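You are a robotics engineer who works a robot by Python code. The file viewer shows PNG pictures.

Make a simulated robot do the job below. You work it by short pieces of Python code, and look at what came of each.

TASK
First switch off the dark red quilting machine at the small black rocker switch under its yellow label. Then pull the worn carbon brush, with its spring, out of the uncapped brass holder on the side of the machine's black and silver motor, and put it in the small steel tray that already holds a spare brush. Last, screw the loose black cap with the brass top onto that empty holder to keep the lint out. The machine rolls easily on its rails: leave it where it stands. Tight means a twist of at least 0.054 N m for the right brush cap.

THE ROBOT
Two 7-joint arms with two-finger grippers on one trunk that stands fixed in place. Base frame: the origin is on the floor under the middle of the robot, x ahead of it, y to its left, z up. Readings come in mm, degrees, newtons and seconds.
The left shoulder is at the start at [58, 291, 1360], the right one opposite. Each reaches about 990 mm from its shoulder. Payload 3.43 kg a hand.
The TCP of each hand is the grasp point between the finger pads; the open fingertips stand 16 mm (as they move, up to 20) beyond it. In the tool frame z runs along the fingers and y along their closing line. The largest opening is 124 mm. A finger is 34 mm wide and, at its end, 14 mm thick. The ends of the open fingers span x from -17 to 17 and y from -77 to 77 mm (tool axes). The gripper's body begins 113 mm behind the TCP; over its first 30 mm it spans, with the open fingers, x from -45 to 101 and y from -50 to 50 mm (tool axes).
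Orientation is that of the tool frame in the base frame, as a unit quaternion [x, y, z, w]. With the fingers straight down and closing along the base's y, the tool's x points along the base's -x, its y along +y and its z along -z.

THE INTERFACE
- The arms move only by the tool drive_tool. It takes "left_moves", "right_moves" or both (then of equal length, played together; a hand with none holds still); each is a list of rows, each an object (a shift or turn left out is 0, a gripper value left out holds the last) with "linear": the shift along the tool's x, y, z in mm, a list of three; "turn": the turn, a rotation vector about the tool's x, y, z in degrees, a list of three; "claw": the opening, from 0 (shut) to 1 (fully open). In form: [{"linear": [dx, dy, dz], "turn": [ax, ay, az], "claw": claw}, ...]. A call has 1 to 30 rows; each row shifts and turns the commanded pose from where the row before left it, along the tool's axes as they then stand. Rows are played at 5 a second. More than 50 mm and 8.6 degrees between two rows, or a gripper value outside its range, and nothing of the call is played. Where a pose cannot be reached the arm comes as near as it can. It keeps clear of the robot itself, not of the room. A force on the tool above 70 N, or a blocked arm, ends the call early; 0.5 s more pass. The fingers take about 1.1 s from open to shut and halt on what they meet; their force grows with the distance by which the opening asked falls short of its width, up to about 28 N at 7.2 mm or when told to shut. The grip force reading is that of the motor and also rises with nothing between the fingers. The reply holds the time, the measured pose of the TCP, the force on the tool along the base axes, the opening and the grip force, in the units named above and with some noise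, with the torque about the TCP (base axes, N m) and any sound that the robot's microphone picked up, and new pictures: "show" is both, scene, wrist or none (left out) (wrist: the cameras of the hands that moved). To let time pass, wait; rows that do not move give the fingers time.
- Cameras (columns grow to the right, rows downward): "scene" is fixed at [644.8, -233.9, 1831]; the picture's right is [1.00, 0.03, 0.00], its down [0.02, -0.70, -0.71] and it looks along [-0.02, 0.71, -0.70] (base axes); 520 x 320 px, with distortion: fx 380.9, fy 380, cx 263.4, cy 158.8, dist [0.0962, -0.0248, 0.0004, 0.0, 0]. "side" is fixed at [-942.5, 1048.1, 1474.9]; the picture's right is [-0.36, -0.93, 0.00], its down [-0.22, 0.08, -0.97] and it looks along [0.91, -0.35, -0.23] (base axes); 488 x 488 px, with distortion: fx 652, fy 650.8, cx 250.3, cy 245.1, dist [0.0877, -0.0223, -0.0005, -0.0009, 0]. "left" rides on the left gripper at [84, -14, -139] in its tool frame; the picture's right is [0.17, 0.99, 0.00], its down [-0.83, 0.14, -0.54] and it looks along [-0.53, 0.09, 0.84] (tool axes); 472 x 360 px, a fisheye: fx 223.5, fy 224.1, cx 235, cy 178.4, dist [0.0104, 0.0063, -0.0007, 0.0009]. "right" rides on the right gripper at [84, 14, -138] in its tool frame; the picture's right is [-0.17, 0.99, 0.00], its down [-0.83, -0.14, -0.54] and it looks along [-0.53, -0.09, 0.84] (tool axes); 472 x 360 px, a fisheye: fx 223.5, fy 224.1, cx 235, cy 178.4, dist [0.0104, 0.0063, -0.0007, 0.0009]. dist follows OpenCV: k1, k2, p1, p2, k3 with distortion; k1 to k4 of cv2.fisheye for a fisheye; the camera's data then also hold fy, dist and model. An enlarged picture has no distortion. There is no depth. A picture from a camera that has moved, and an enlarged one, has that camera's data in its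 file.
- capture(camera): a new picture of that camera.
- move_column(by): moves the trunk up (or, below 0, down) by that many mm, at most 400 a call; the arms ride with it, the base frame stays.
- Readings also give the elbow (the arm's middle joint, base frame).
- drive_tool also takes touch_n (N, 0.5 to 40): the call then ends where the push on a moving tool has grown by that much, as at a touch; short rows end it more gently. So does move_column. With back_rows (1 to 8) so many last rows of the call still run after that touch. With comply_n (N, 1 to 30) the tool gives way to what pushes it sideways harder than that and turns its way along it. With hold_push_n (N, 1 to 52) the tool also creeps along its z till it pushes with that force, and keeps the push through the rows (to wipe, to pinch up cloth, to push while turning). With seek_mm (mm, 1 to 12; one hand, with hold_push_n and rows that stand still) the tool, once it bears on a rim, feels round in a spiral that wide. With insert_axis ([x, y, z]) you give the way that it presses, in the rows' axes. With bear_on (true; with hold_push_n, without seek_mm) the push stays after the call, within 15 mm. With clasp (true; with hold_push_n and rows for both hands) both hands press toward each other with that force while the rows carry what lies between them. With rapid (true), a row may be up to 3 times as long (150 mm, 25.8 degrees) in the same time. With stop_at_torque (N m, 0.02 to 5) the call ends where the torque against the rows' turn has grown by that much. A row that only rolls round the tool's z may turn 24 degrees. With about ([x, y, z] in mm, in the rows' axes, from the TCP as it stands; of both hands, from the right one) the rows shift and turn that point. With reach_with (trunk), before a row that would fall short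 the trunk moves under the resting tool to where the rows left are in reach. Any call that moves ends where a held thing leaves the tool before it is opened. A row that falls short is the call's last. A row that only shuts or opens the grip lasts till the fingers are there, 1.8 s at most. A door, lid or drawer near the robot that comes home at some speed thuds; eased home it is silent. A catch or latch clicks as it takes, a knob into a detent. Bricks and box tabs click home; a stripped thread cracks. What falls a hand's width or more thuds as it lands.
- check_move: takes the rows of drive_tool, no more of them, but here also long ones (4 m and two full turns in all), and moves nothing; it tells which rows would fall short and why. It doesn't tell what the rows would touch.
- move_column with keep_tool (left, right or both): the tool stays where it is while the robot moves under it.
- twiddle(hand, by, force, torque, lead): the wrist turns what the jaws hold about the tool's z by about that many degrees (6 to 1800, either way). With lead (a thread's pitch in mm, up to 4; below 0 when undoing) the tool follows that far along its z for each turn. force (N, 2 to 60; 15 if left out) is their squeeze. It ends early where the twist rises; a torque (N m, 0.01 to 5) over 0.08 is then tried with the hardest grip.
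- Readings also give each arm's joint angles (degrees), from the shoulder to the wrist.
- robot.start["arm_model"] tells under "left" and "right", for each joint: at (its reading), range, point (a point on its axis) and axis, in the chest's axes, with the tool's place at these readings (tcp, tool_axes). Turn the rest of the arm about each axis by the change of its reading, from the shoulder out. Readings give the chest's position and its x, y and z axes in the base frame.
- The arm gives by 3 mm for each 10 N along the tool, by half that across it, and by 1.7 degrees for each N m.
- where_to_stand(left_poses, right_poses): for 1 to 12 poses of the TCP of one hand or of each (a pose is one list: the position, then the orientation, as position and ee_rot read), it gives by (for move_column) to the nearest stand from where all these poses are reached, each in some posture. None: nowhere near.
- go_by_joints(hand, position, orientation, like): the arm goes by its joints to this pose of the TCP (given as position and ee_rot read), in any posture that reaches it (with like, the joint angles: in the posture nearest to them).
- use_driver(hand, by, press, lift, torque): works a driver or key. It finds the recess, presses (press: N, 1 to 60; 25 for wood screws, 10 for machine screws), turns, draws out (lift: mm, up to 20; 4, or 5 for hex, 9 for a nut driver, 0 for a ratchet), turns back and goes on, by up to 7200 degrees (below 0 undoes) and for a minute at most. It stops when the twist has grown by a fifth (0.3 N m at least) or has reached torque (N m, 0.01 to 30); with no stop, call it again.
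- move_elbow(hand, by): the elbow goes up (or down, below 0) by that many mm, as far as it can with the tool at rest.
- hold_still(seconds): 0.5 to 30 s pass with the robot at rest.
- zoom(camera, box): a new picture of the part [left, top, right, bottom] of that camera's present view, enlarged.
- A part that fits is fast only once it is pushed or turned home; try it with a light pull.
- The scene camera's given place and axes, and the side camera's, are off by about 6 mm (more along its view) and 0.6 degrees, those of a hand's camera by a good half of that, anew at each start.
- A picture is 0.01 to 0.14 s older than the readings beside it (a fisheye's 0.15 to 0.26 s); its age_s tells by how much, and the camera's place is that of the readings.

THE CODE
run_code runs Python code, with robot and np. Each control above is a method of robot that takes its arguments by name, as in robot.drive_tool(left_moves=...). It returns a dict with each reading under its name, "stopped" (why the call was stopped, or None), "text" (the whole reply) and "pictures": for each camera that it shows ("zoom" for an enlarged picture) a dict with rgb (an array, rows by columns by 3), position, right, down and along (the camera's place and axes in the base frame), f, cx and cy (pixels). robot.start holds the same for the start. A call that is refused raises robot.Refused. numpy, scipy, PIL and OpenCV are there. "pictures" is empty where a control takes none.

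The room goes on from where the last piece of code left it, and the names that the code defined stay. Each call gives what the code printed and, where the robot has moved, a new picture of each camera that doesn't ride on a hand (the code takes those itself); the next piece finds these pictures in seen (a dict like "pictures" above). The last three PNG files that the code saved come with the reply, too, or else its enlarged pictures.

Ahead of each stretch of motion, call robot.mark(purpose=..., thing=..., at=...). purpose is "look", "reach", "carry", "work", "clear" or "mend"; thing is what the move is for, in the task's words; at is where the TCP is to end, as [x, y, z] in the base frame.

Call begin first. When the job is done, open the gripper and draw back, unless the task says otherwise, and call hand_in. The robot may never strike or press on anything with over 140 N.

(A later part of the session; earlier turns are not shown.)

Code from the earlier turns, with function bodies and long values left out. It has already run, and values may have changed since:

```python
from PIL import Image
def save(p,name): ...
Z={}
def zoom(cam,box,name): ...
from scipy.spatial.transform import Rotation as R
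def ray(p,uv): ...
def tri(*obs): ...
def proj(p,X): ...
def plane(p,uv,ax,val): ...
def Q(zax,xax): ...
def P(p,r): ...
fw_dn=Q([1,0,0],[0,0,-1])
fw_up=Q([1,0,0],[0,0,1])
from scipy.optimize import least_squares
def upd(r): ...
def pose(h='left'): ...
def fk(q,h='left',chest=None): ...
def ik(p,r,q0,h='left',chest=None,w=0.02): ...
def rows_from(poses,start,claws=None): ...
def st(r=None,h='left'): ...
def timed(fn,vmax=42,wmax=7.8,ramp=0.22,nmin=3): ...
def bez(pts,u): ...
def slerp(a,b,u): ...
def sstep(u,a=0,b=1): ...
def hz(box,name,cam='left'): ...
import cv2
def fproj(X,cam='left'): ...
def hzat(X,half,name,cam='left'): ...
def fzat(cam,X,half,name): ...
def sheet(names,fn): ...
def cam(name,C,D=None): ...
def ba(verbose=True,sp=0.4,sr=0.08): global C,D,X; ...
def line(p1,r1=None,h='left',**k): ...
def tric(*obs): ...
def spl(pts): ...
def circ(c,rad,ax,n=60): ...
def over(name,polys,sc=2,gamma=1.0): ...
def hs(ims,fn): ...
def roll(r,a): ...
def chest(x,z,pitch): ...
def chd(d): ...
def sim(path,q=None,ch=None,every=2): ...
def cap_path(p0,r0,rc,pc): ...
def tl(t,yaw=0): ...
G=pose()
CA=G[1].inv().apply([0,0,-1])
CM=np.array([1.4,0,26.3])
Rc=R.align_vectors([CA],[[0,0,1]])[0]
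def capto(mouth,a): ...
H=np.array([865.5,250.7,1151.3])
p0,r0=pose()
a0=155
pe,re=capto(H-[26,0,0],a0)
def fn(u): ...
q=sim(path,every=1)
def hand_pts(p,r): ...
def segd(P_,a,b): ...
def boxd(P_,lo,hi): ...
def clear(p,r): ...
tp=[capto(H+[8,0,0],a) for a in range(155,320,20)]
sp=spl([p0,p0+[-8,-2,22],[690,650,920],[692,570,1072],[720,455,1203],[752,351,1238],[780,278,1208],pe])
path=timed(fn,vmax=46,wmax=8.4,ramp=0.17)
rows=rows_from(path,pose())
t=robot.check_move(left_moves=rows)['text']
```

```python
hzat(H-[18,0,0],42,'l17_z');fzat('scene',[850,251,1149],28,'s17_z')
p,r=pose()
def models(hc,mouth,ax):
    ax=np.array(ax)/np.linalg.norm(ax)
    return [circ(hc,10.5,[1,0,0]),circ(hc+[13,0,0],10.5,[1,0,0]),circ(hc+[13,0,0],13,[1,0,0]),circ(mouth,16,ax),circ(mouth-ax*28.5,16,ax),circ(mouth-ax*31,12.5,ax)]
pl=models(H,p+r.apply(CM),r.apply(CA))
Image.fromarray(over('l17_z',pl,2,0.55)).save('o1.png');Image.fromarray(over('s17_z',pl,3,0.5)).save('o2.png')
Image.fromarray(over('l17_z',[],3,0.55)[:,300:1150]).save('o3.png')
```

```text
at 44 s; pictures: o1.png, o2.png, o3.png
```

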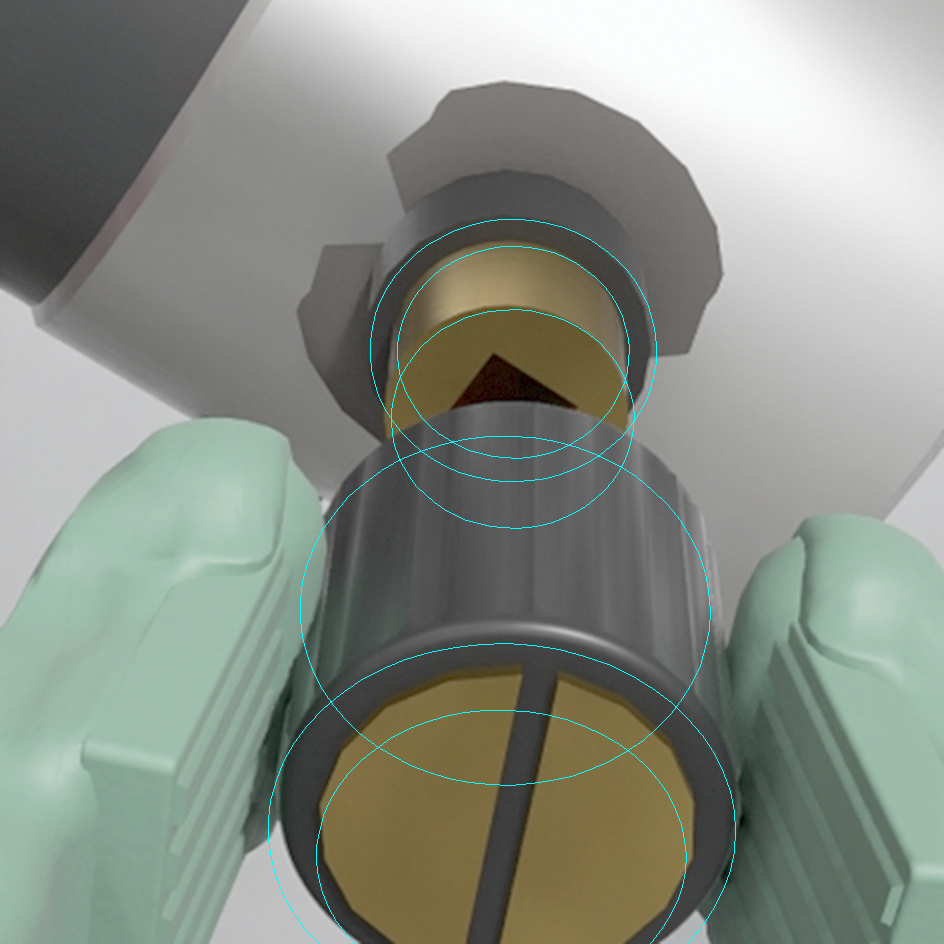

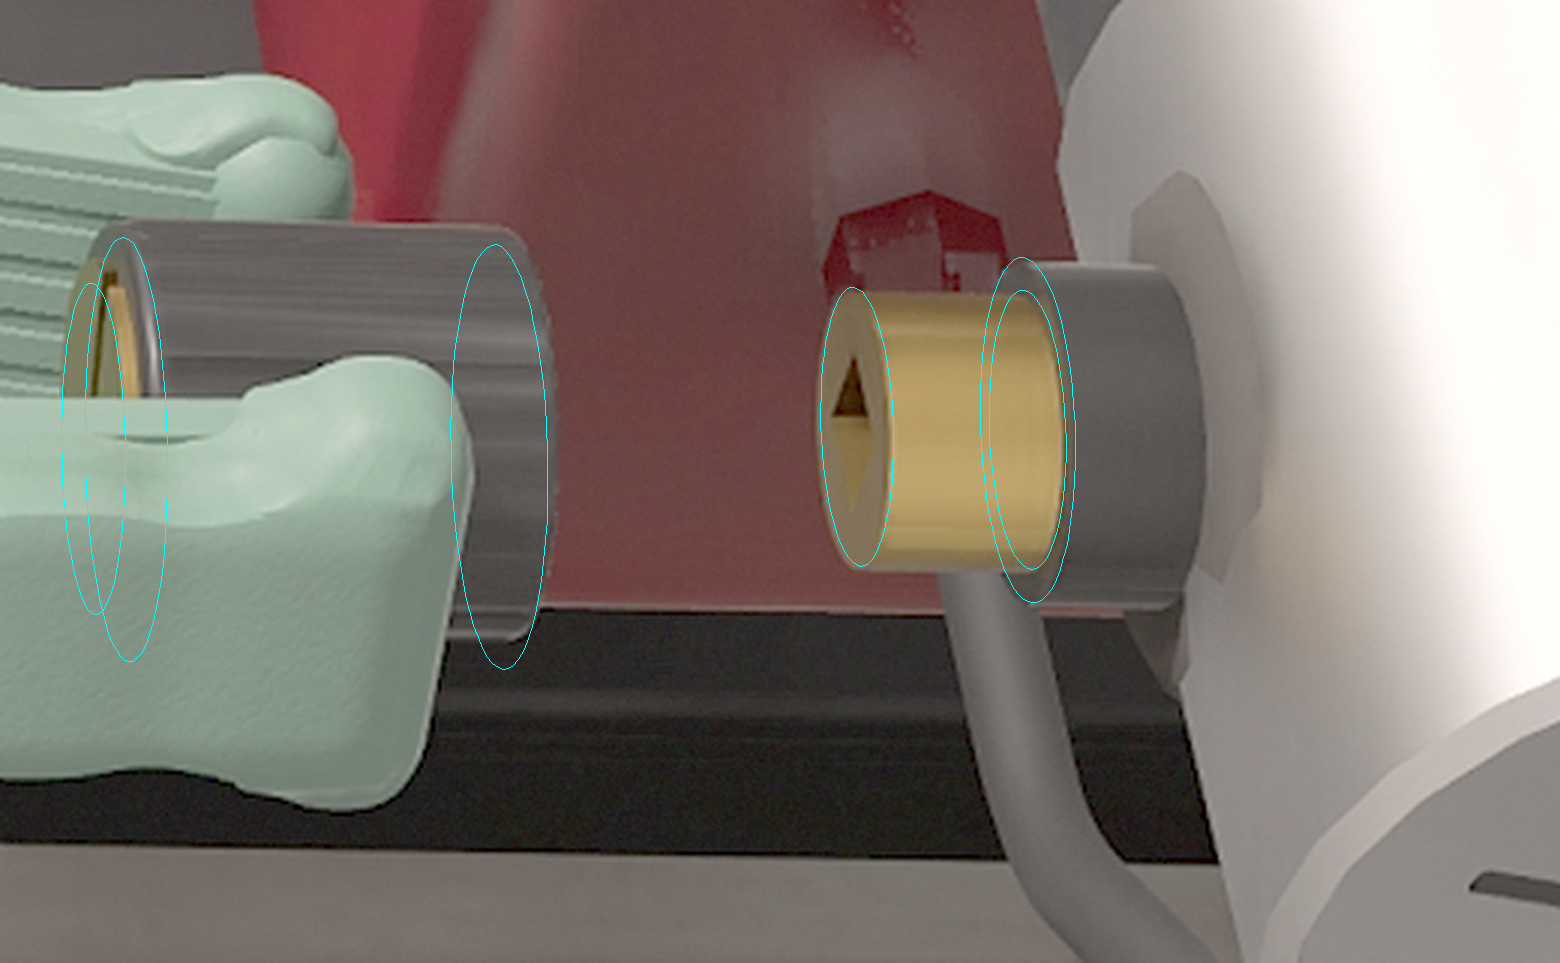

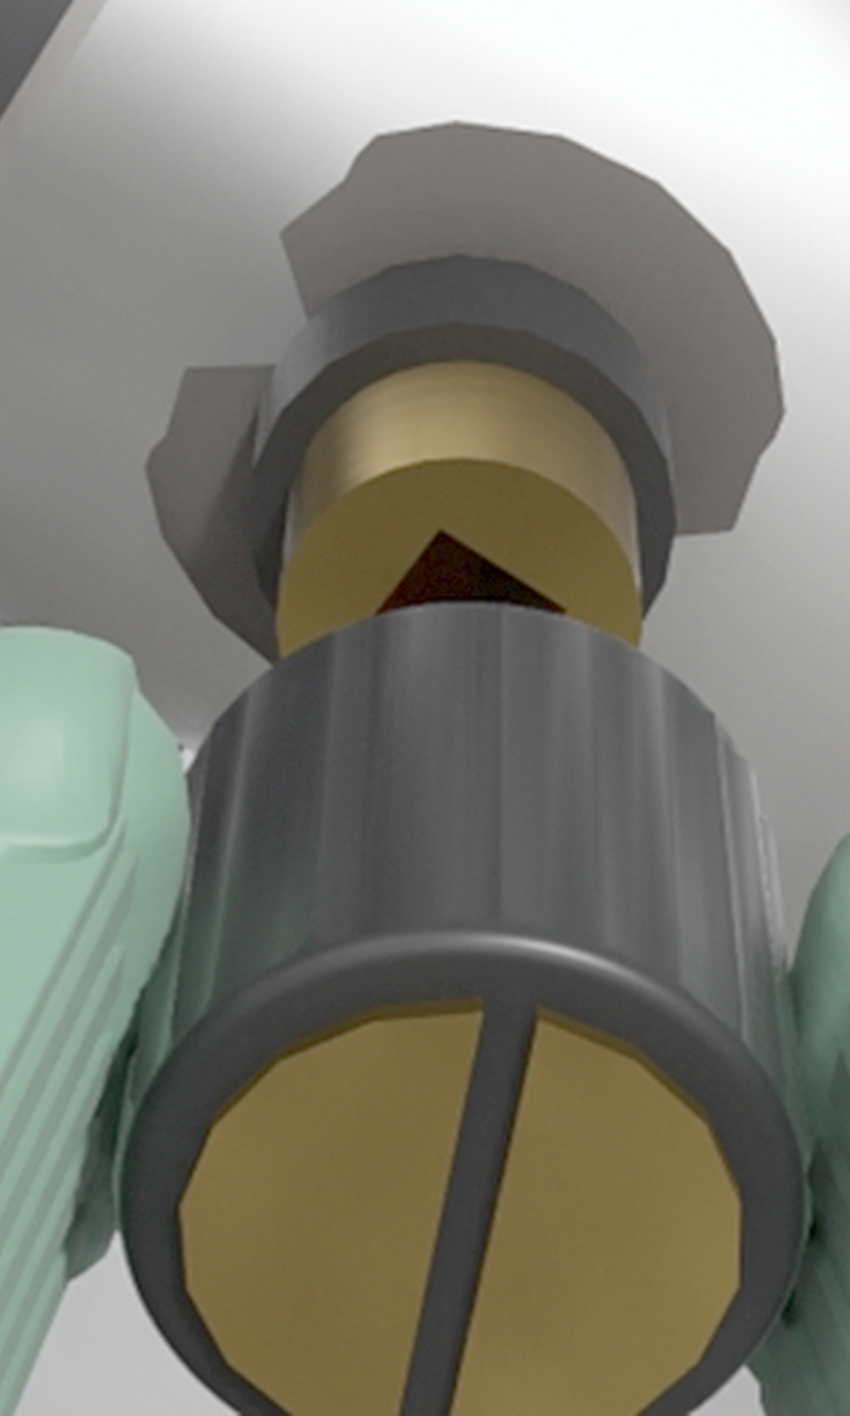

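```python
def cd(c,uv,cen,rad,ax):
    pts=np.array([proj(c,x) for x in circ(cen,rad,ax,49)]).astype(np.float64)
    a=pts[:-1];b=pts[1:];t=np.clip(((uv-a)*(b-a)).sum(1)/((b-a)**2).sum(1),0,1);d=np.linalg.norm(uv-a-t[:,None]*(b-a),axis=1).min()
    sg=cv2.pointPolygonTest(pts.astype(np.float32),(float(uv[0]),float(uv[1])),False)
    return -sg*d*np.linalg.norm(cen-c['position'])/c['f']
def sil(c,uv,cen,rad,ax):
    o,d=ray(c,uv);n=np.cross(d,ax);n/=np.linalg.norm(n);return abs((cen-o)@n)-rad
L=lambda pts:[np.array([(x+300)/3-.5,y/3-.5]) for x,y in pts];Sx=lambda pts:[np.array([x/3-.5,y/3-.5]) for x,y in pts]
cl,cs=cam('l17_z',C),cam('s17_z',C);ex=np.array([1.,0,0])
def fh(x):
    h=x[:3];rad=x[3];r=[cd(cl,u,h,rad,ex) for u in L([(457,458),(380,476),(310,533),(279,610),(540,478),(605,533),(640,610)])]
    r+=[cd(cl,u,h+ex*x[4],rad,ex) for u in L([(460,361),(390,376),(325,423),(530,377),(595,428),(633,500),(291,490)])]
    r+=[cd(cs,u,h,rad,ex) for u in Sx([(818,420),(892,430),(852,291),(860,570)])]+[cd(cs,u,h+ex*x[4],rad,ex) for u in Sx([(1064,440)])]
    r+=[sil(cs,u,h,rad,ex) for u in Sx([(900,293),(1000,294),(900,571),(1010,572)])]
    return r
s=least_squares(fh,np.r_[H,10.5,13],diff_step=None);Hf=s.x[:3];print('holder',s.x,np.abs(s.fun).max())
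def fc(x):
    m=x[:3];ax=np.array([1,x[3],x[4]]);ax/=np.linalg.norm(ax);Rr,rd,Lc=x[5:8]
    r=[cd(cl,u,m,Rr,ax) for u in L([(460,602),(380,612),(290,654),(215,725),(560,614),(650,659),(720,722)])]
    r+=[cd(cl,u,m-ax*Lc,rd,ax) for u in L([(178,1213),(209,1123),(280,1056),(375,1019),(638,1062),(709,1130),(740,1210),(738,1265),(186,1268),(229,1363),(690,1360)])]
    r+=[sil(cl,u,m,Rr,ax) for u in L([(757,780),(790,980),(812,1200)])]
    r+=[sil(cs,u,m,Rr,ax) for u in Sx([(140,219),(300,223),(490,227),(460,639),(510,641)])]
    r+=[cd(cs,u,m,Rr,ax) for u in Sx([(542,290),(556,400),(556,500),(541,600)])]
    r+=[cd(cs,u,m-ax*Lc,rd,ax) for u in Sx([(68,340),(64,390)])]
    return r+[(Lc-31)*0.3]
s=least_squares(fc,np.r_[p+r.apply(CM),0,0,16,12.5,31]);print('cap',s.x,np.degrees(s.x[3:5]),np.abs(s.fun).max())
mf=s.x[:3];af=np.array([1,s.x[3],s.x[4]]);af/=np.linalg.norm(af)
print('holder - mouth',Hf-mf,'tool mouth',r.inv().apply(mf-p),'tool axis',np.round(r.inv().apply(af),3).tolist())
```

```text
holder [ 865.67  251.04 1150.81   10.67   13.17] 0.48574316680985596
cap [ 839.17  250.24 1150.85   -0.01   -0.     15.71   12.65   31.55] [-0.58 -0.14] 0.5570194982394536
holder - mouth [26.5   0.8  -0.04] tool mouth [ 3.9   0.15 26.86] tool axis [0.064, 0.009, 0.998]
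at 44 s; pictures: none, as the robot has not moved
```

```python
CM=np.array([3.9,0.15,26.9]);CA=np.array([0.066,0.006,0.998]);CA/=np.linalg.norm(CA);Rc=R.align_vectors([CA],[[0,0,1]])[0];H=Hf.copy()
def capst():
    p,r=pose();m=p+r.apply(CM);rv=np.degrees((fw_up.inv()*r*Rc).as_rotvec())
    print('  mouth-holder',(m-H).round(2),'axis deg',np.degrees(r.apply(CA)[1:]).round(1),'roll',round(180+rv[2],1));return m-H,180+rv[2]
st(robot.drive_tool(left_moves=rows_from(line(*capto(H-[3.5,0,0],a0),vmax=6),pose())));capst()
fzat('scene',[850,251,1149],28,'s18_z');hzat(H-[8,0,0],42,'l18_z')
p,r=pose()
def models(hc,mouth,ax):
    ax=np.array(ax)/np.linalg.norm(ax)
    return [circ(hc,10.7,[1,0,0]),circ(hc+[13.2,0,0],10.7,[1,0,0]),circ(hc+[13.2,0,0],13,[1,0,0]),circ(mouth,15.7,ax),circ(mouth-ax*31.5,12.65,ax)]
pl=models(H,p+r.apply(CM),r.apply(CA))
Image.fromarray(over('l18_z',pl,2,0.55)).save('o1.png');Image.fromarray(over('s18_z',pl,3,0.5)).save('o2.png')
```

```text
t 45.5 stopped None | p [ 836.1  250.  1151. ] z [0.998, -0.018, -0.055] x [0.058, 0.419, 0.906]
  F [-0.3, -0.9, -0.7] M [-0.02, 0.0, 0.0] gap 29.8 grip 26.5
  q [-10.2, 140.2, 62.7, 108.4, -35.6, -49.3, -14.0] elbow [378.5, 516.8, 1237.9] chest [111.3, 0.3, 1063.5]
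  > left joints allow a turn about the tool's z of: [160.0, -230.0]
  mouth-holder [-2.49 -0.02  2.3 ] axis deg [0.2 0.4] roll 155.2
at 45 s; pictures: scene, side, o1.png, o2.png
```

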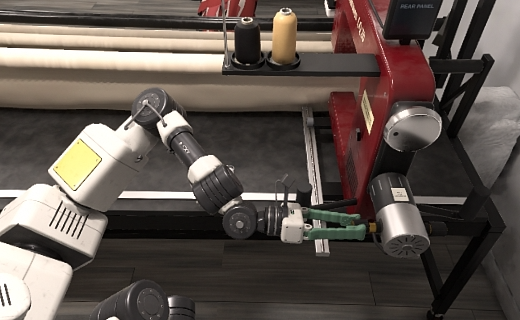

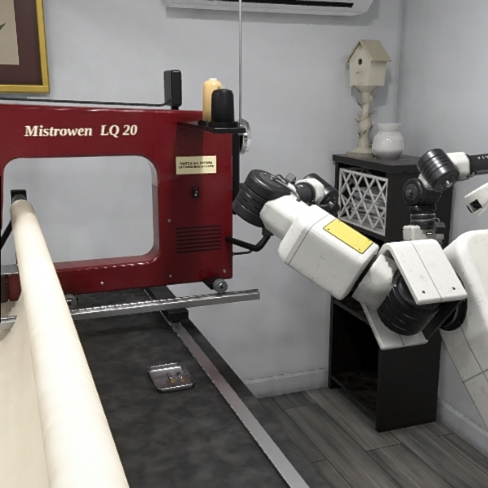

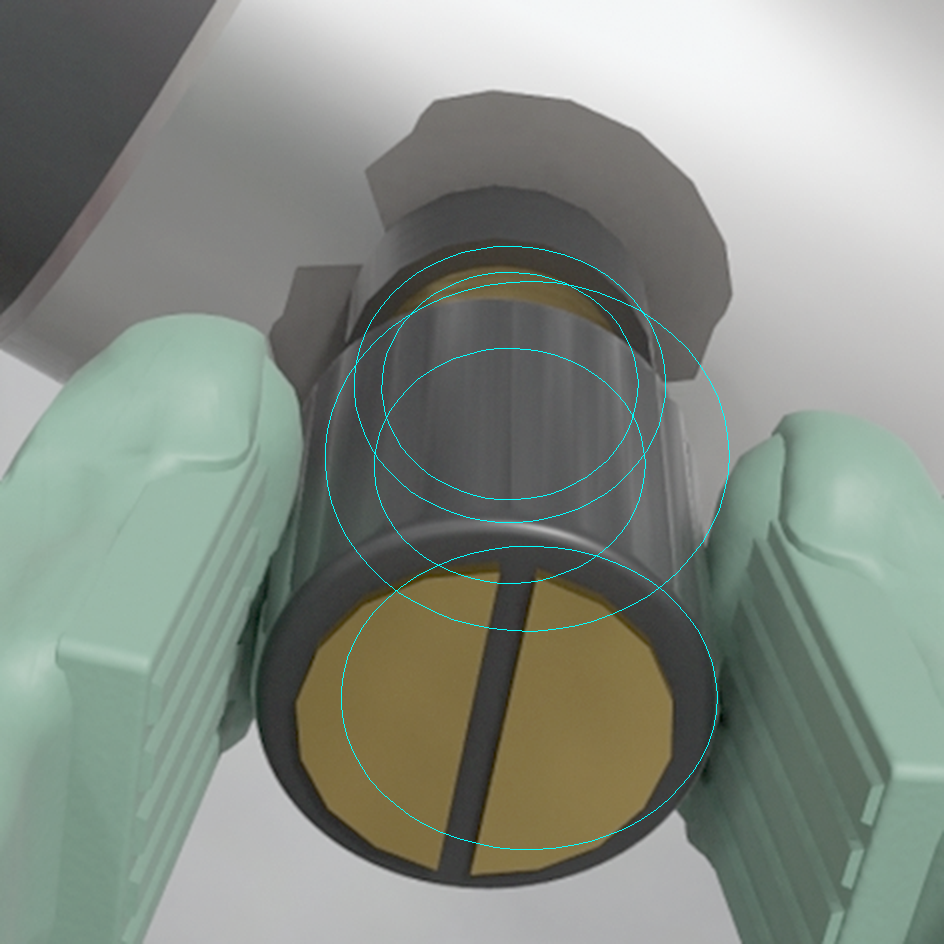

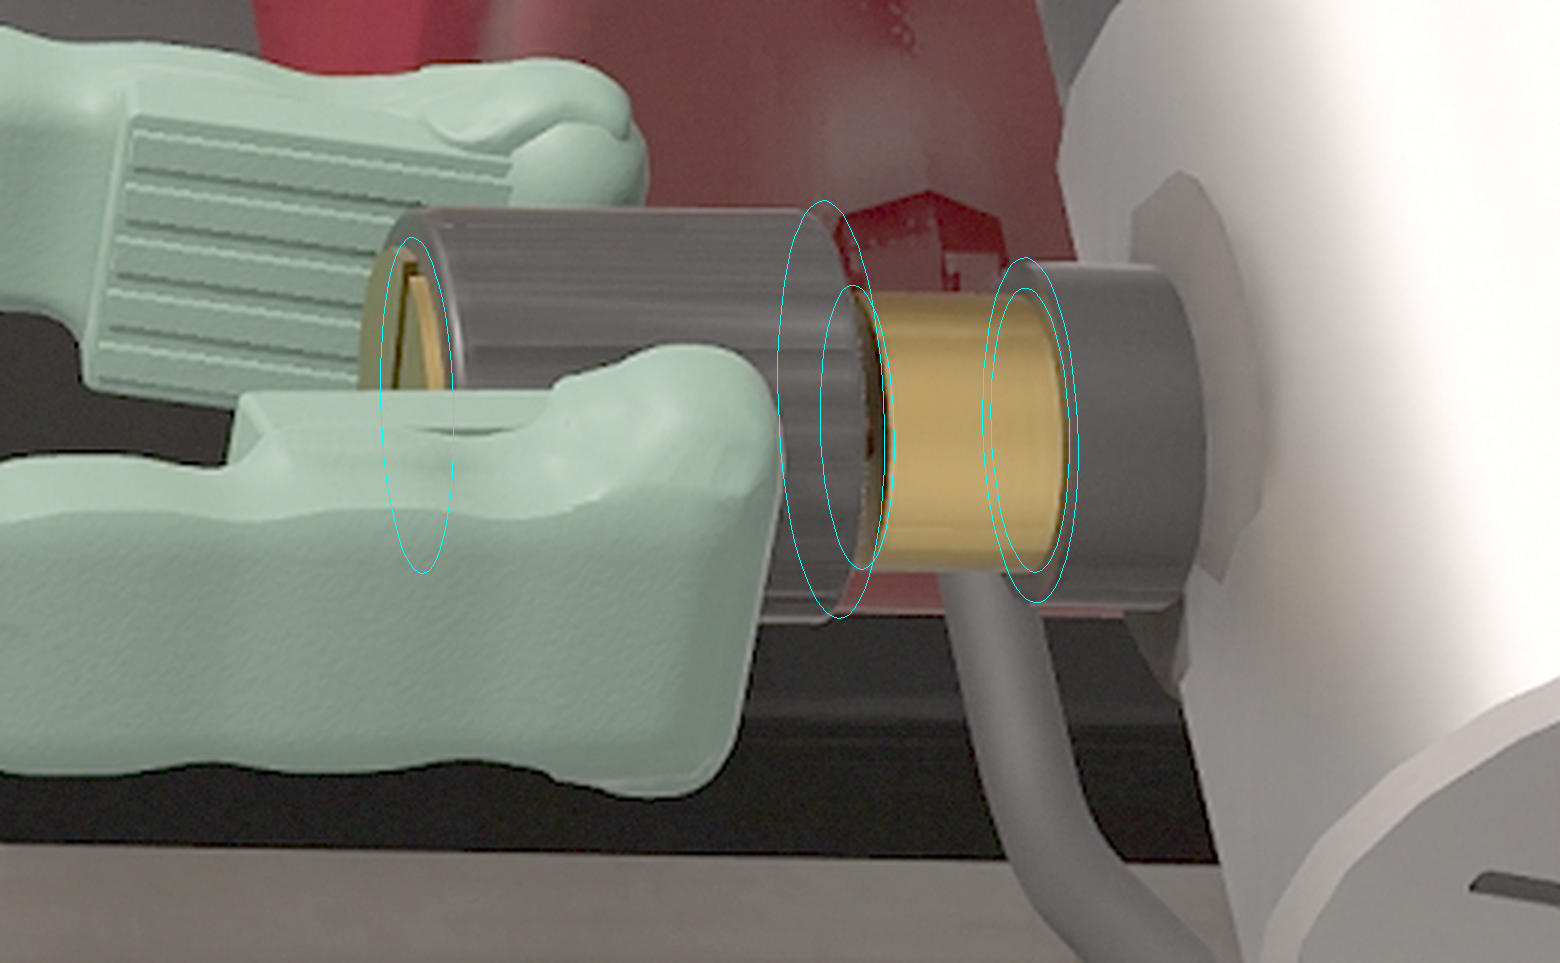

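```python
pp=robot.capture(camera='left');print(pp.keys());print(pp['text'])
c0=Z['left0'];ps,rs=np.array(robot.start['left_position']),R.from_quat(robot.start['left_ee_rot'])
def cr(c): return R.from_matrix(np.column_stack([c['right'],c['down'],c['along']]))
for n in ['l0_cap','l0_tray','l1_cap','l2_sw','l2_br','l5_br','l6_br','l7_br','l8_br','l9_br','l9_cap','l13_cap','l14_cap','l15_cap','l16_cap','l17_h','l17_z','l18_z']:
    c=Z[n];p_,r_=c['pose'];print(n,r_.inv().apply(c['position']-p_),np.degrees((r_.inv()*cr(c)).as_rotvec()))
p,r=pose()
for i in range(6):
    c=robot.capture(camera='left')['pictures']['left'];print(r.inv().apply(c['position']-p),np.degrees((r.inv()*cr(c)).as_rotvec()))
```

```text
dict_keys(['stopped', 'text', 'taken', 'pictures'])
taken
l0_cap [  84.87  -13.27 -139.  ] [-27.05 -22.82  77.94]
l0_tray [  84.87  -13.27 -139.  ] [-27.05 -22.82  77.94]
l1_cap [  85.39  -14.07 -139.17] [-27.11 -22.95  78.  ]
l2_sw [  83.14  -13.57 -139.22] [-26.96 -22.94  78.06]
l2_br [  83.14  -13.57 -139.22] [-26.96 -22.94  78.06]
l5_br [  82.6   -12.5  -141.47] [-26.87 -23.1   78.11]
l6_br [  84.08  -12.41 -140.74] [-27.15 -22.8   78.09]
l7_br [  84.08  -12.02 -140.67] [-27.02 -22.9   78.05]
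l8_br [  81.99  -12.6  -138.95] [-26.98 -22.83  78.06]
l9_br [  84.64  -13.11 -138.97] [-26.92 -22.93  78.1 ]
l9_cap [  84.64  -13.11 -138.97] [-26.92 -22.93  78.1 ]
l13_cap [  86.17  -12.92 -138.94] [-26.99 -22.84  78.19]
l14_cap [  85.42  -14.9  -139.26] [-27.31 -22.94  78.04]
l15_cap [  85.71  -13.43 -139.1 ] [-26.93 -22.8   78.06]
l16_cap [  85.71  -13.15 -139.12] [-26.83 -22.87  78.03]
l17_h [  86.11  -13.63 -139.02] [-27.08 -22.89  78.04]
l17_z [  86.11  -13.63 -139.02] [-27.08 -22.89  78.04]
l18_z [  85.03  -16.09 -141.14] [-27.07 -22.93  78.34]
[  85.03  -16.09 -141.14] [-27.07 -22.93  78.34]
[  85.03  -16.09 -141.14] [-27.07 -22.93  78.34]
[  85.03  -16.09 -141.14] [-27.07 -22.93  78.34]
[  85.03  -16.09 -141.14] [-27.07 -22.93  78.34]
[  85.03  -16.09 -141.14] [-27.07 -22.93  78.34]
[  85.03  -16.09 -141.14] [-27.07 -22.93  78.34]
at 45 s; pictures: none, as the robot has not moved
```

```python
p0,r0=pose()
ds=np.cumsum([1.2]*3+[1.0]*13)
path=[(p0+np.array([d,0,0])+np.array([0,-1.0,-0.5])*min(1,d/2.4),r0) for d in ds]
st(robot.drive_tool(left_moves=rows_from(path,pose()),touch_n=2.5));capst()
fzat('scene',[850,251,1149],28,'s19_z');hzat(H-[0,0,0],42,'l19_z')
pl=models(H,H,ex)[:3]
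Image.fromarray(over('l19_z',pl,2,0.55)).save('o1.png');Image.fromarray(over('s19_z',pl,3,0.5)).save('o2.png')
```

```text
t 48.5 stopped stopped in row 12 (left hand): the force on the tool changed by as much as was asked; the commanded pose now lies on the row's line, as far along as the tool got | p [ 847.1  250.7 1149.3] z [0.998, -0.02, -0.058] x [0.061, 0.418, 0.906]
  F [-0.3, 0.4, 0.0] M [0.02, -0.01, 0.0] gap 29.8 grip 26.2
  q [-10.8, 141.1, 62.1, 106.1, -33.7, -48.3, -15.4] elbow [385.2, 510.2, 1239.3] chest [111.1, 0.4, 1063.5]
  > left joints allow a turn about the tool's z of: [160.0, -230.0]
  > stopped in row 12 (left hand): the force on the tool changed by as much as was asked; the commanded pose now lies on the row's line, as far along as the tool got
  mouth-holder [8.52 0.62 0.53] axis deg [0.1 0.3] roll 155.3
at 48 s; pictures: scene, side, o1.png, o2.png
```

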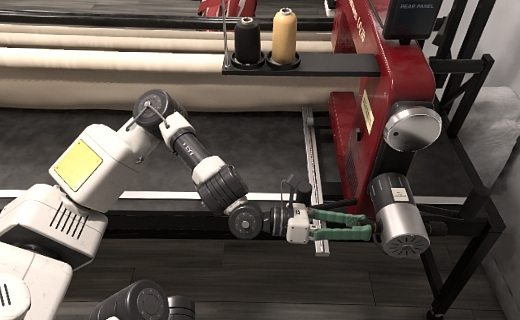

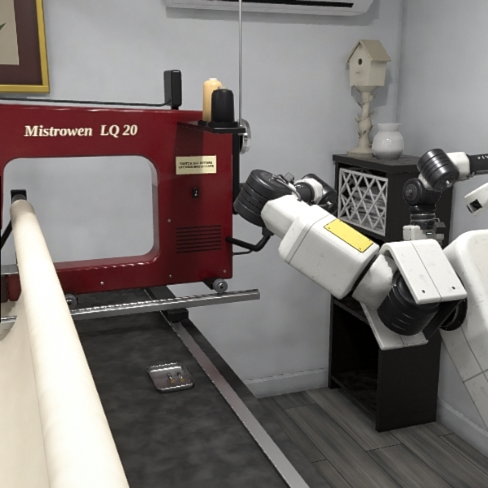

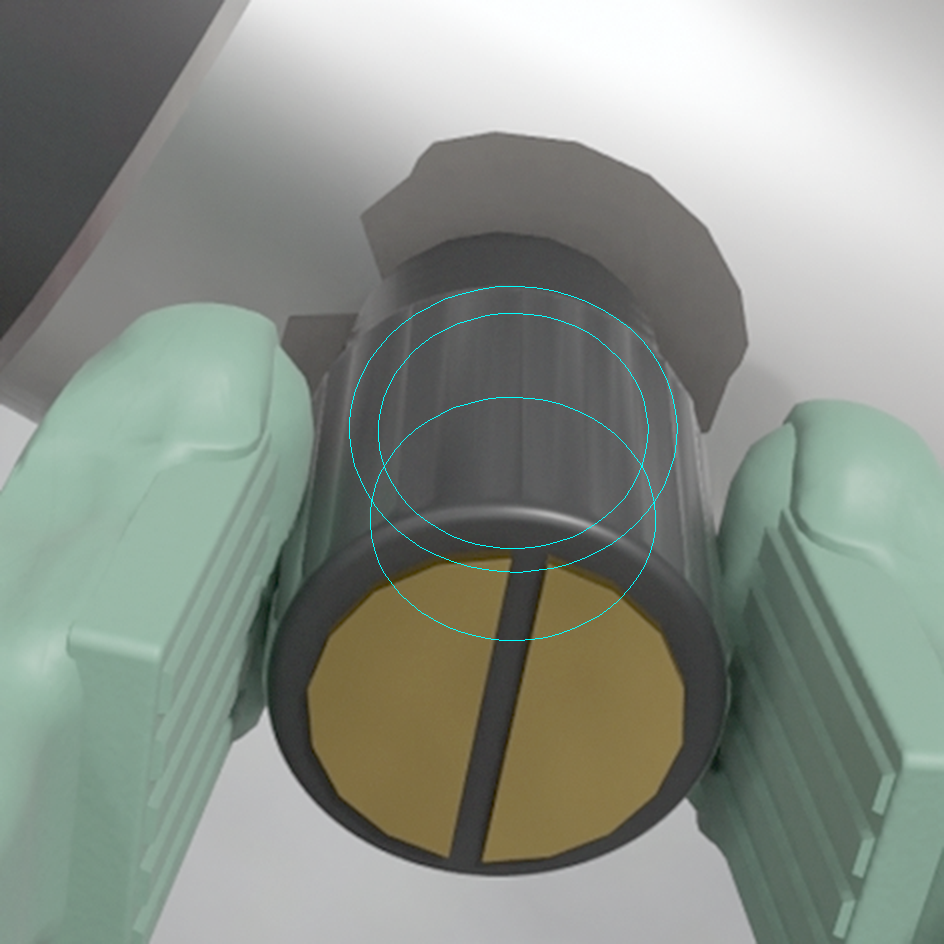

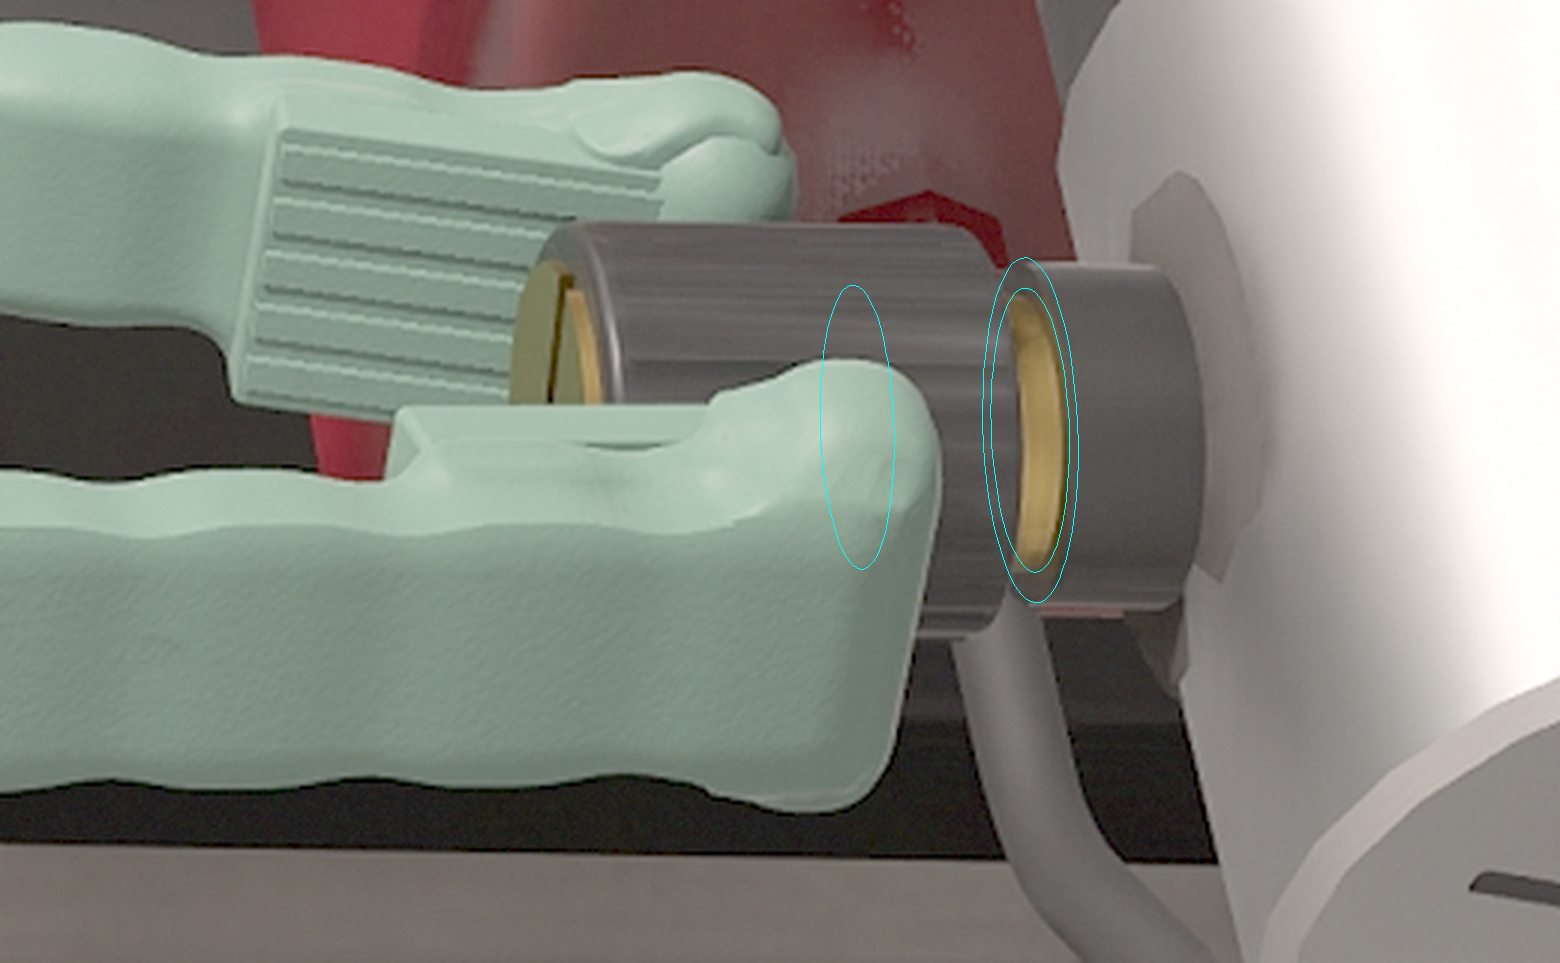

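```python
CMt=np.array([2.0,0.0,26.9])
robot.mark(purpose='work',thing='black cap on the brass holder',at=(pose()[0]+[1,0,0]).tolist())
angs=[3,6]+[8]*17+[5]
rows=[{'turn':(CA*a).tolist()} for a in angs];print(sum(angs))
st(robot.drive_tool(left_moves=rows,about=CMt.tolist(),hold_push_n=3,insert_axis=CA.tolist(),stop_at_torque=0.1));capst()
fzat('scene',[850,251,1149],28,'s20_z');hzat(H-[0,0,0],42,'l20_z')
Image.fromarray(over('l20_z',pl,2,0.55)).save('o1.png');Image.fromarray(over('s20_z',pl,3,0.5)).save('o2.png')
```

```text
150
t 52.9 stopped None | p [ 847.9  249.6 1149.5] z [0.998, 0.05, 0.047] x [0.068, -0.813, -0.578]
  F [-3.0, 0.0, -2.1] M [0.04, 0.09, -0.01] gap 29.8 grip 26.4
  q [-6.4, 147.8, 51.0, 106.8, -30.7, -57.1, -156.3] elbow [385.3, 473.9, 1270.6] chest [111.0, 0.5, 1063.5]
  > left joints allow a turn about the tool's z of: [10.0, -360.0]
  mouth-holder [ 9.34 -3.18 -2.41] axis deg [-0.   0.2] roll 305.4
at 53 s; pictures: scene, side, o1.png, o2.png
```

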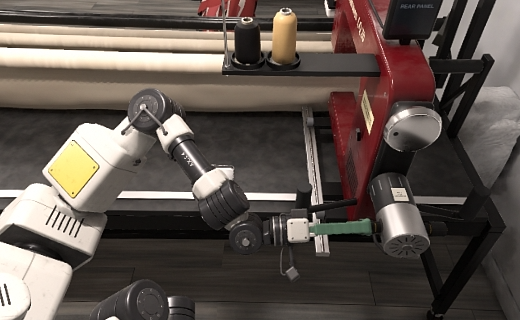

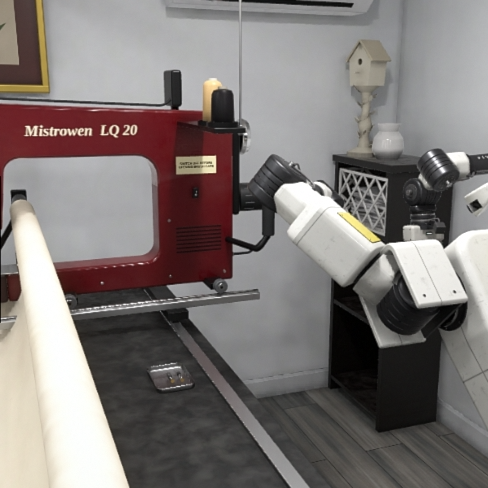

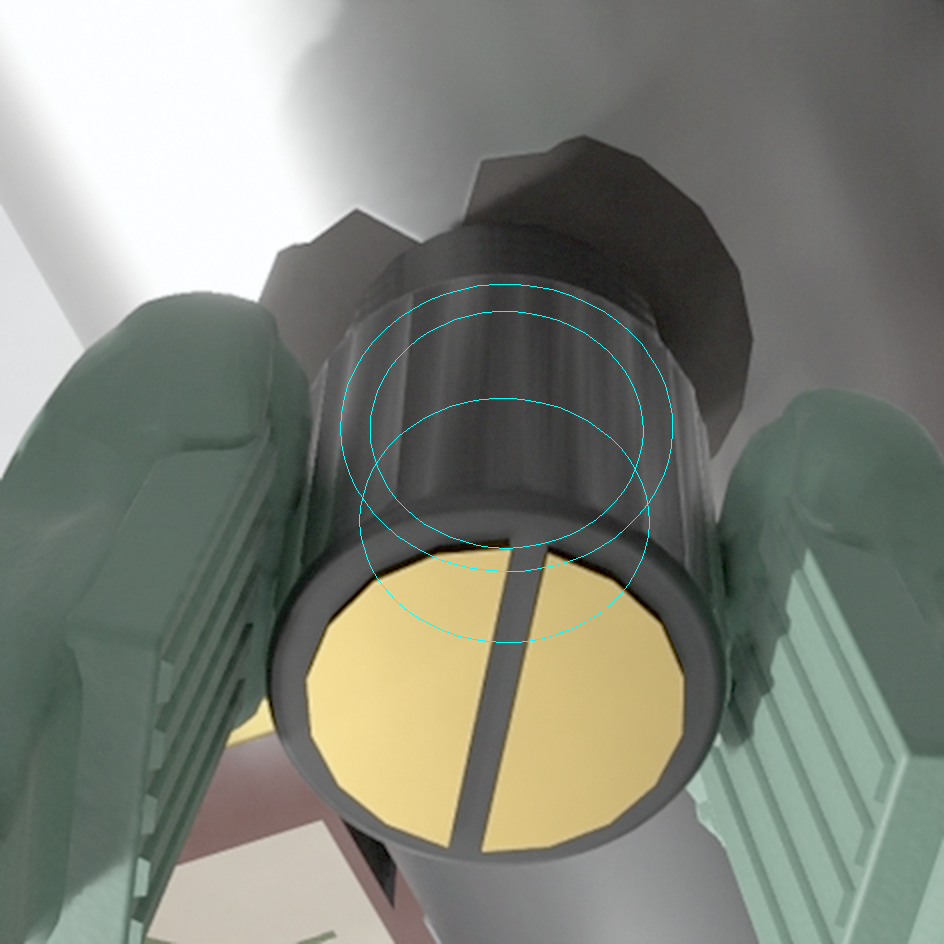

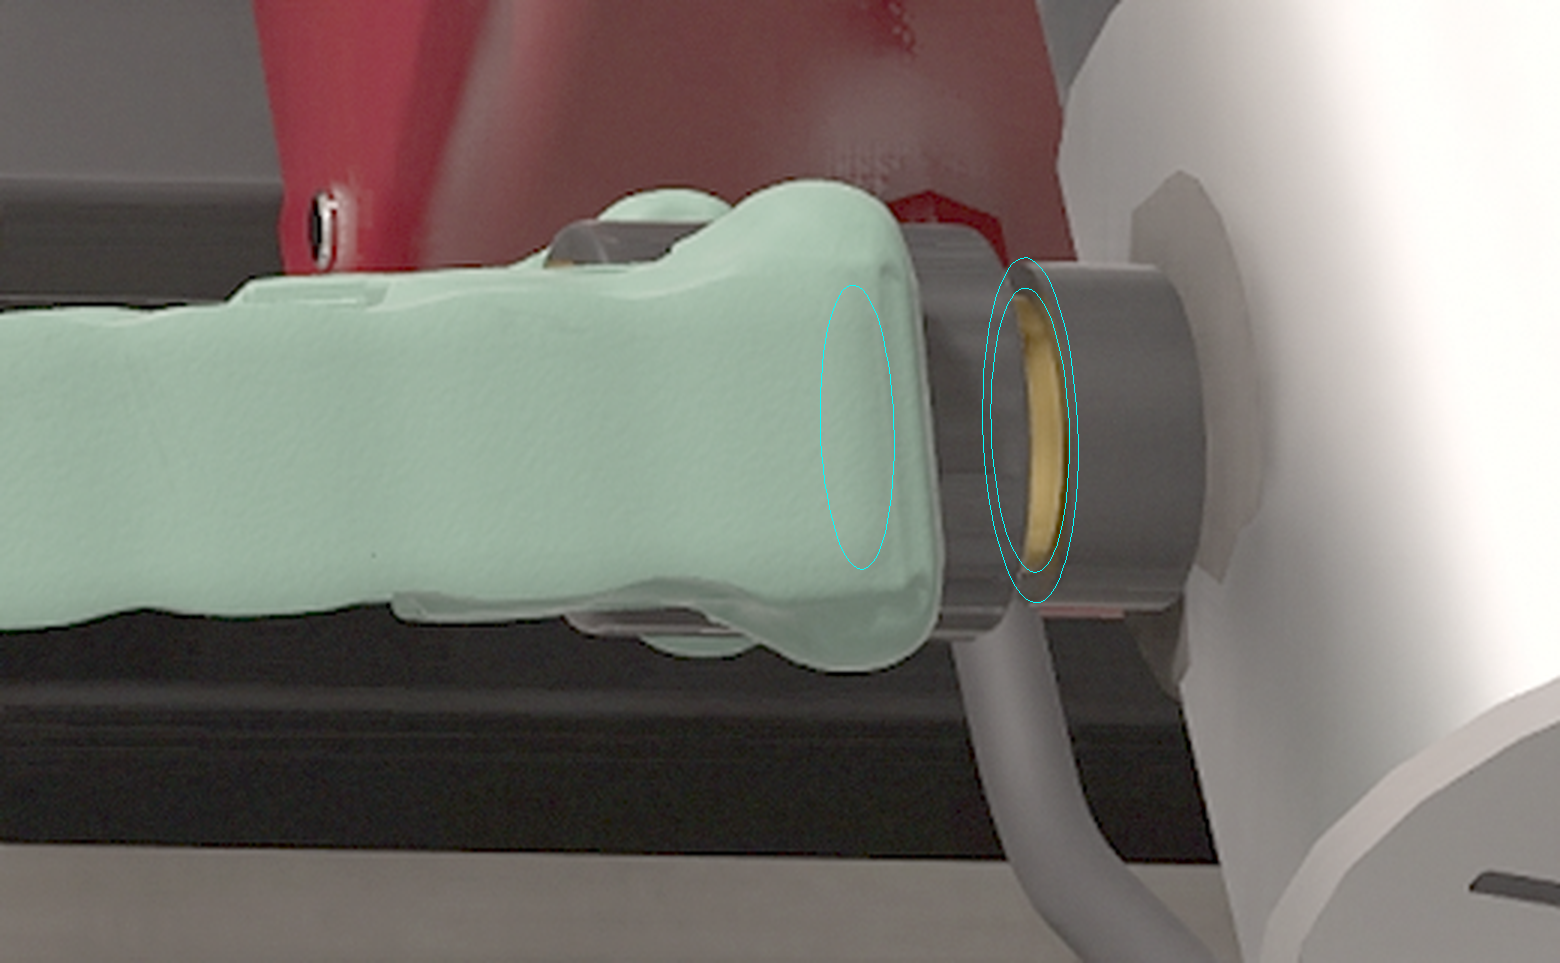

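```python
st(robot.drive_tool(left_moves=[{'linear':(-CA*1.0).tolist()}]*2+[{'linear':[0,0,0]}]*3));capst()
fzat('scene',[850,251,1149],28,'s21_z')
Image.fromarray(np.hstack([over(n,[],3,0.5)[150:700,850:1250] for n in ['s19_z','s20_z','s21_z']])).save('o2.png')
```

```text
t 53.9 stopped None | p [ 847.9  249.6 1149.5] z [0.998, 0.05, 0.047] x [0.068, -0.813, -0.578]
  F [-1.0, 0.2, -3.4] M [0.01, 0.08, 0.01] gap 29.8 grip 26.2
  q [-7.9, 146.6, 53.2, 106.9, -30.8, -57.7, -158.2] elbow [387.8, 482.0, 1261.5] chest [110.6, 0.3, 1066.5]
  > left joints allow a turn about the tool's z of: [10.0, -360.0]
  mouth-holder [ 9.34 -3.18 -2.41] axis deg [-0.   0.2] roll 305.4
at 54 s; pictures: scene, side, o2.png
```

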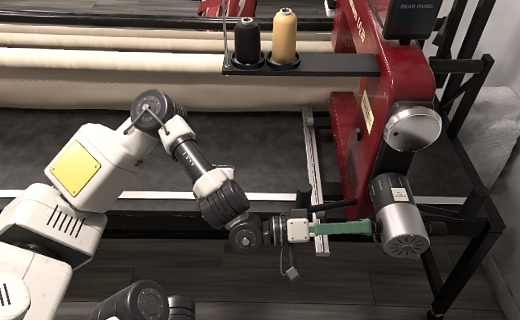

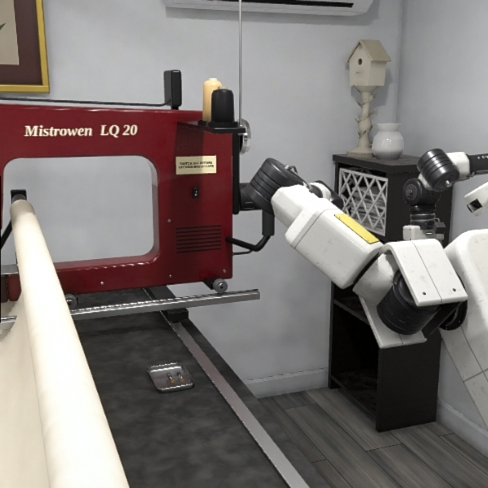

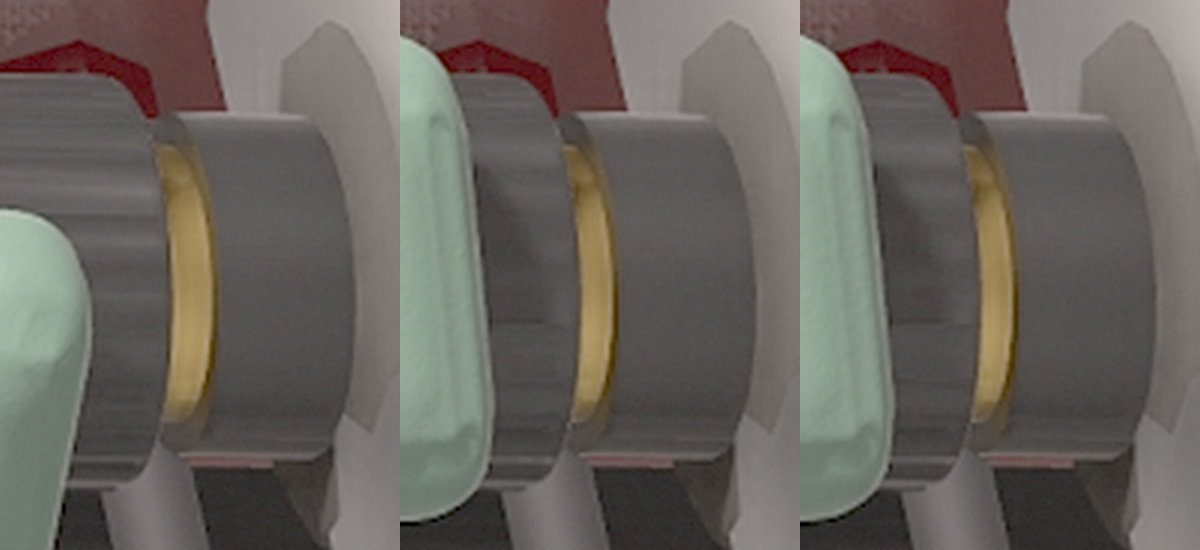

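```python
st(robot.drive_tool(left_moves=[{'linear':(-CA*1.0).tolist()}]*2+[{'linear':[0,0,0]}]*3));capst()
fzat('scene',[850,251,1149],28,'s22_z')
Image.fromarray(np.hstack([over(n,[],3,0.5)[150:700,850:1250] for n in ['s20_z','s21_z','s22_z']])).save('o2.png')
```

```text
t 55.0 stopped None | p [ 844.4  249.4 1150.1] z [0.998, 0.05, 0.047] x [0.068, -0.813, -0.578]
  F [-2.0, 0.9, -3.5] M [0.01, 0.11, 0.02] gap 29.8 grip 26.2
  q [-7.8, 146.4, 53.4, 107.6, -31.6, -58.0, -157.6] elbow [384.2, 480.2, 1263.3] chest [110.6, 0.4, 1066.5]
  > left joints allow a turn about the tool's z of: [10.0, -360.0]
  mouth-holder [ 5.84 -3.38 -1.81] axis deg [-0.   0.2] roll 305.4
at 55 s; pictures: scene, side, o2.png
```

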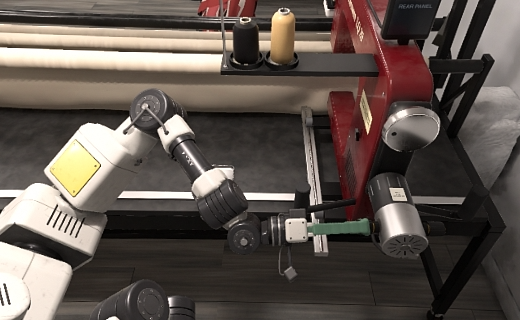

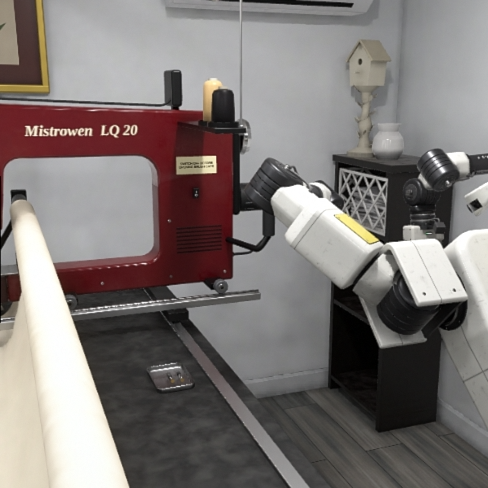

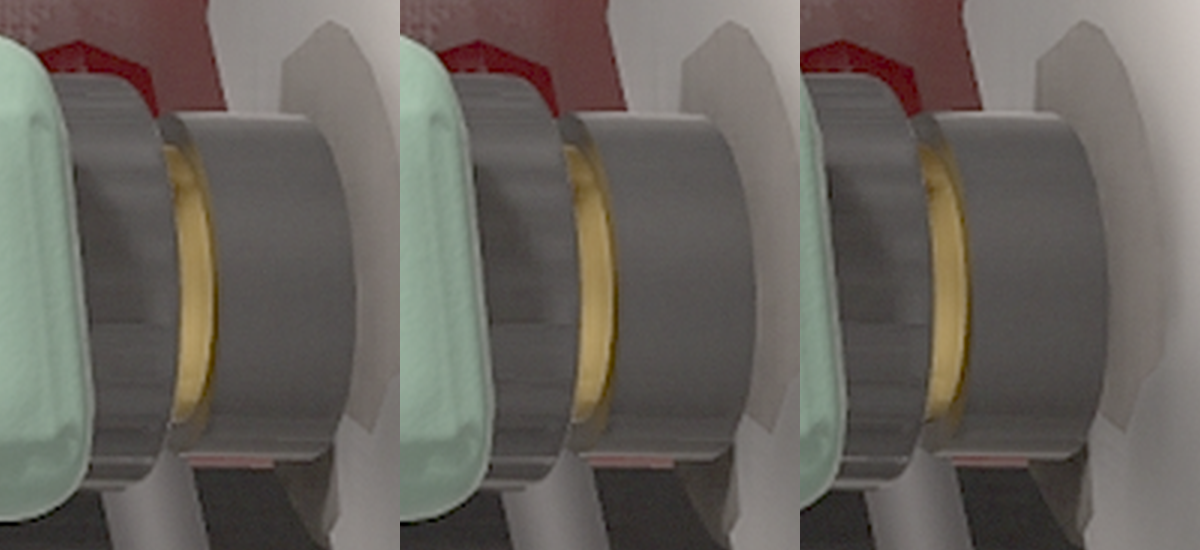

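```python
p0,r0=pose();rA=roll(fw_dn,305.4)
path=[(p0,r0),(p0+[0.5,0,-0.3],roll(slerp(r0,rA,0.5),-5)),(p0+[1.0,0,-0.5],roll(rA,-13))]
rows=rows_from(path,pose(),[0.35,None,None]);rows[0]={'claw':0.35}
rows+=[{'turn':[0,0,-a]} for a in [16,22,23,23,23,18,10]]
print(robot.check_move(left_moves=rows)['text'])
robot.mark(purpose='work',thing='black cap on the brass holder',at=path[-1][0].tolist())
st(robot.drive_tool(left_moves=rows))
def campose(n):
    c=Z[n];r=pose()[1];return c['position']-r.apply([84,-14,-139])
fzat('scene',[850,251,1149],28,'s23_z');hzat(H-[8,0,0],50,'l23_z');print(campose('l23_z'))
Image.fromarray(over('l23_z',[],2,0.55)).save('o1.png');Image.fromarray(over('s23_z',pl,3,0.5)).save('o2.png')
```

```text
every row is in reach
t 58.8 stopped None | p [ 845.1  249.2 1150.6] z [1.0, 0.0, 0.0] x [0.0, 0.391, 0.92]
  F [0.6, 0.1, 0.3] M [-0.02, 0.02, 0.03] gap 43.3 grip 0.0
  q [-41.2, 135.2, 100.8, 107.0, -33.0, -59.6, -45.5] elbow [416.5, 538.9, 1102.8] chest [110.3, 0.3, 1066.9]
  > left joints allow a turn about the tool's z of: [160.0, -240.0]
[ 844.8   250.79 1151.15]
at 59 s; pictures: scene, side, o1.png, o2.png
```

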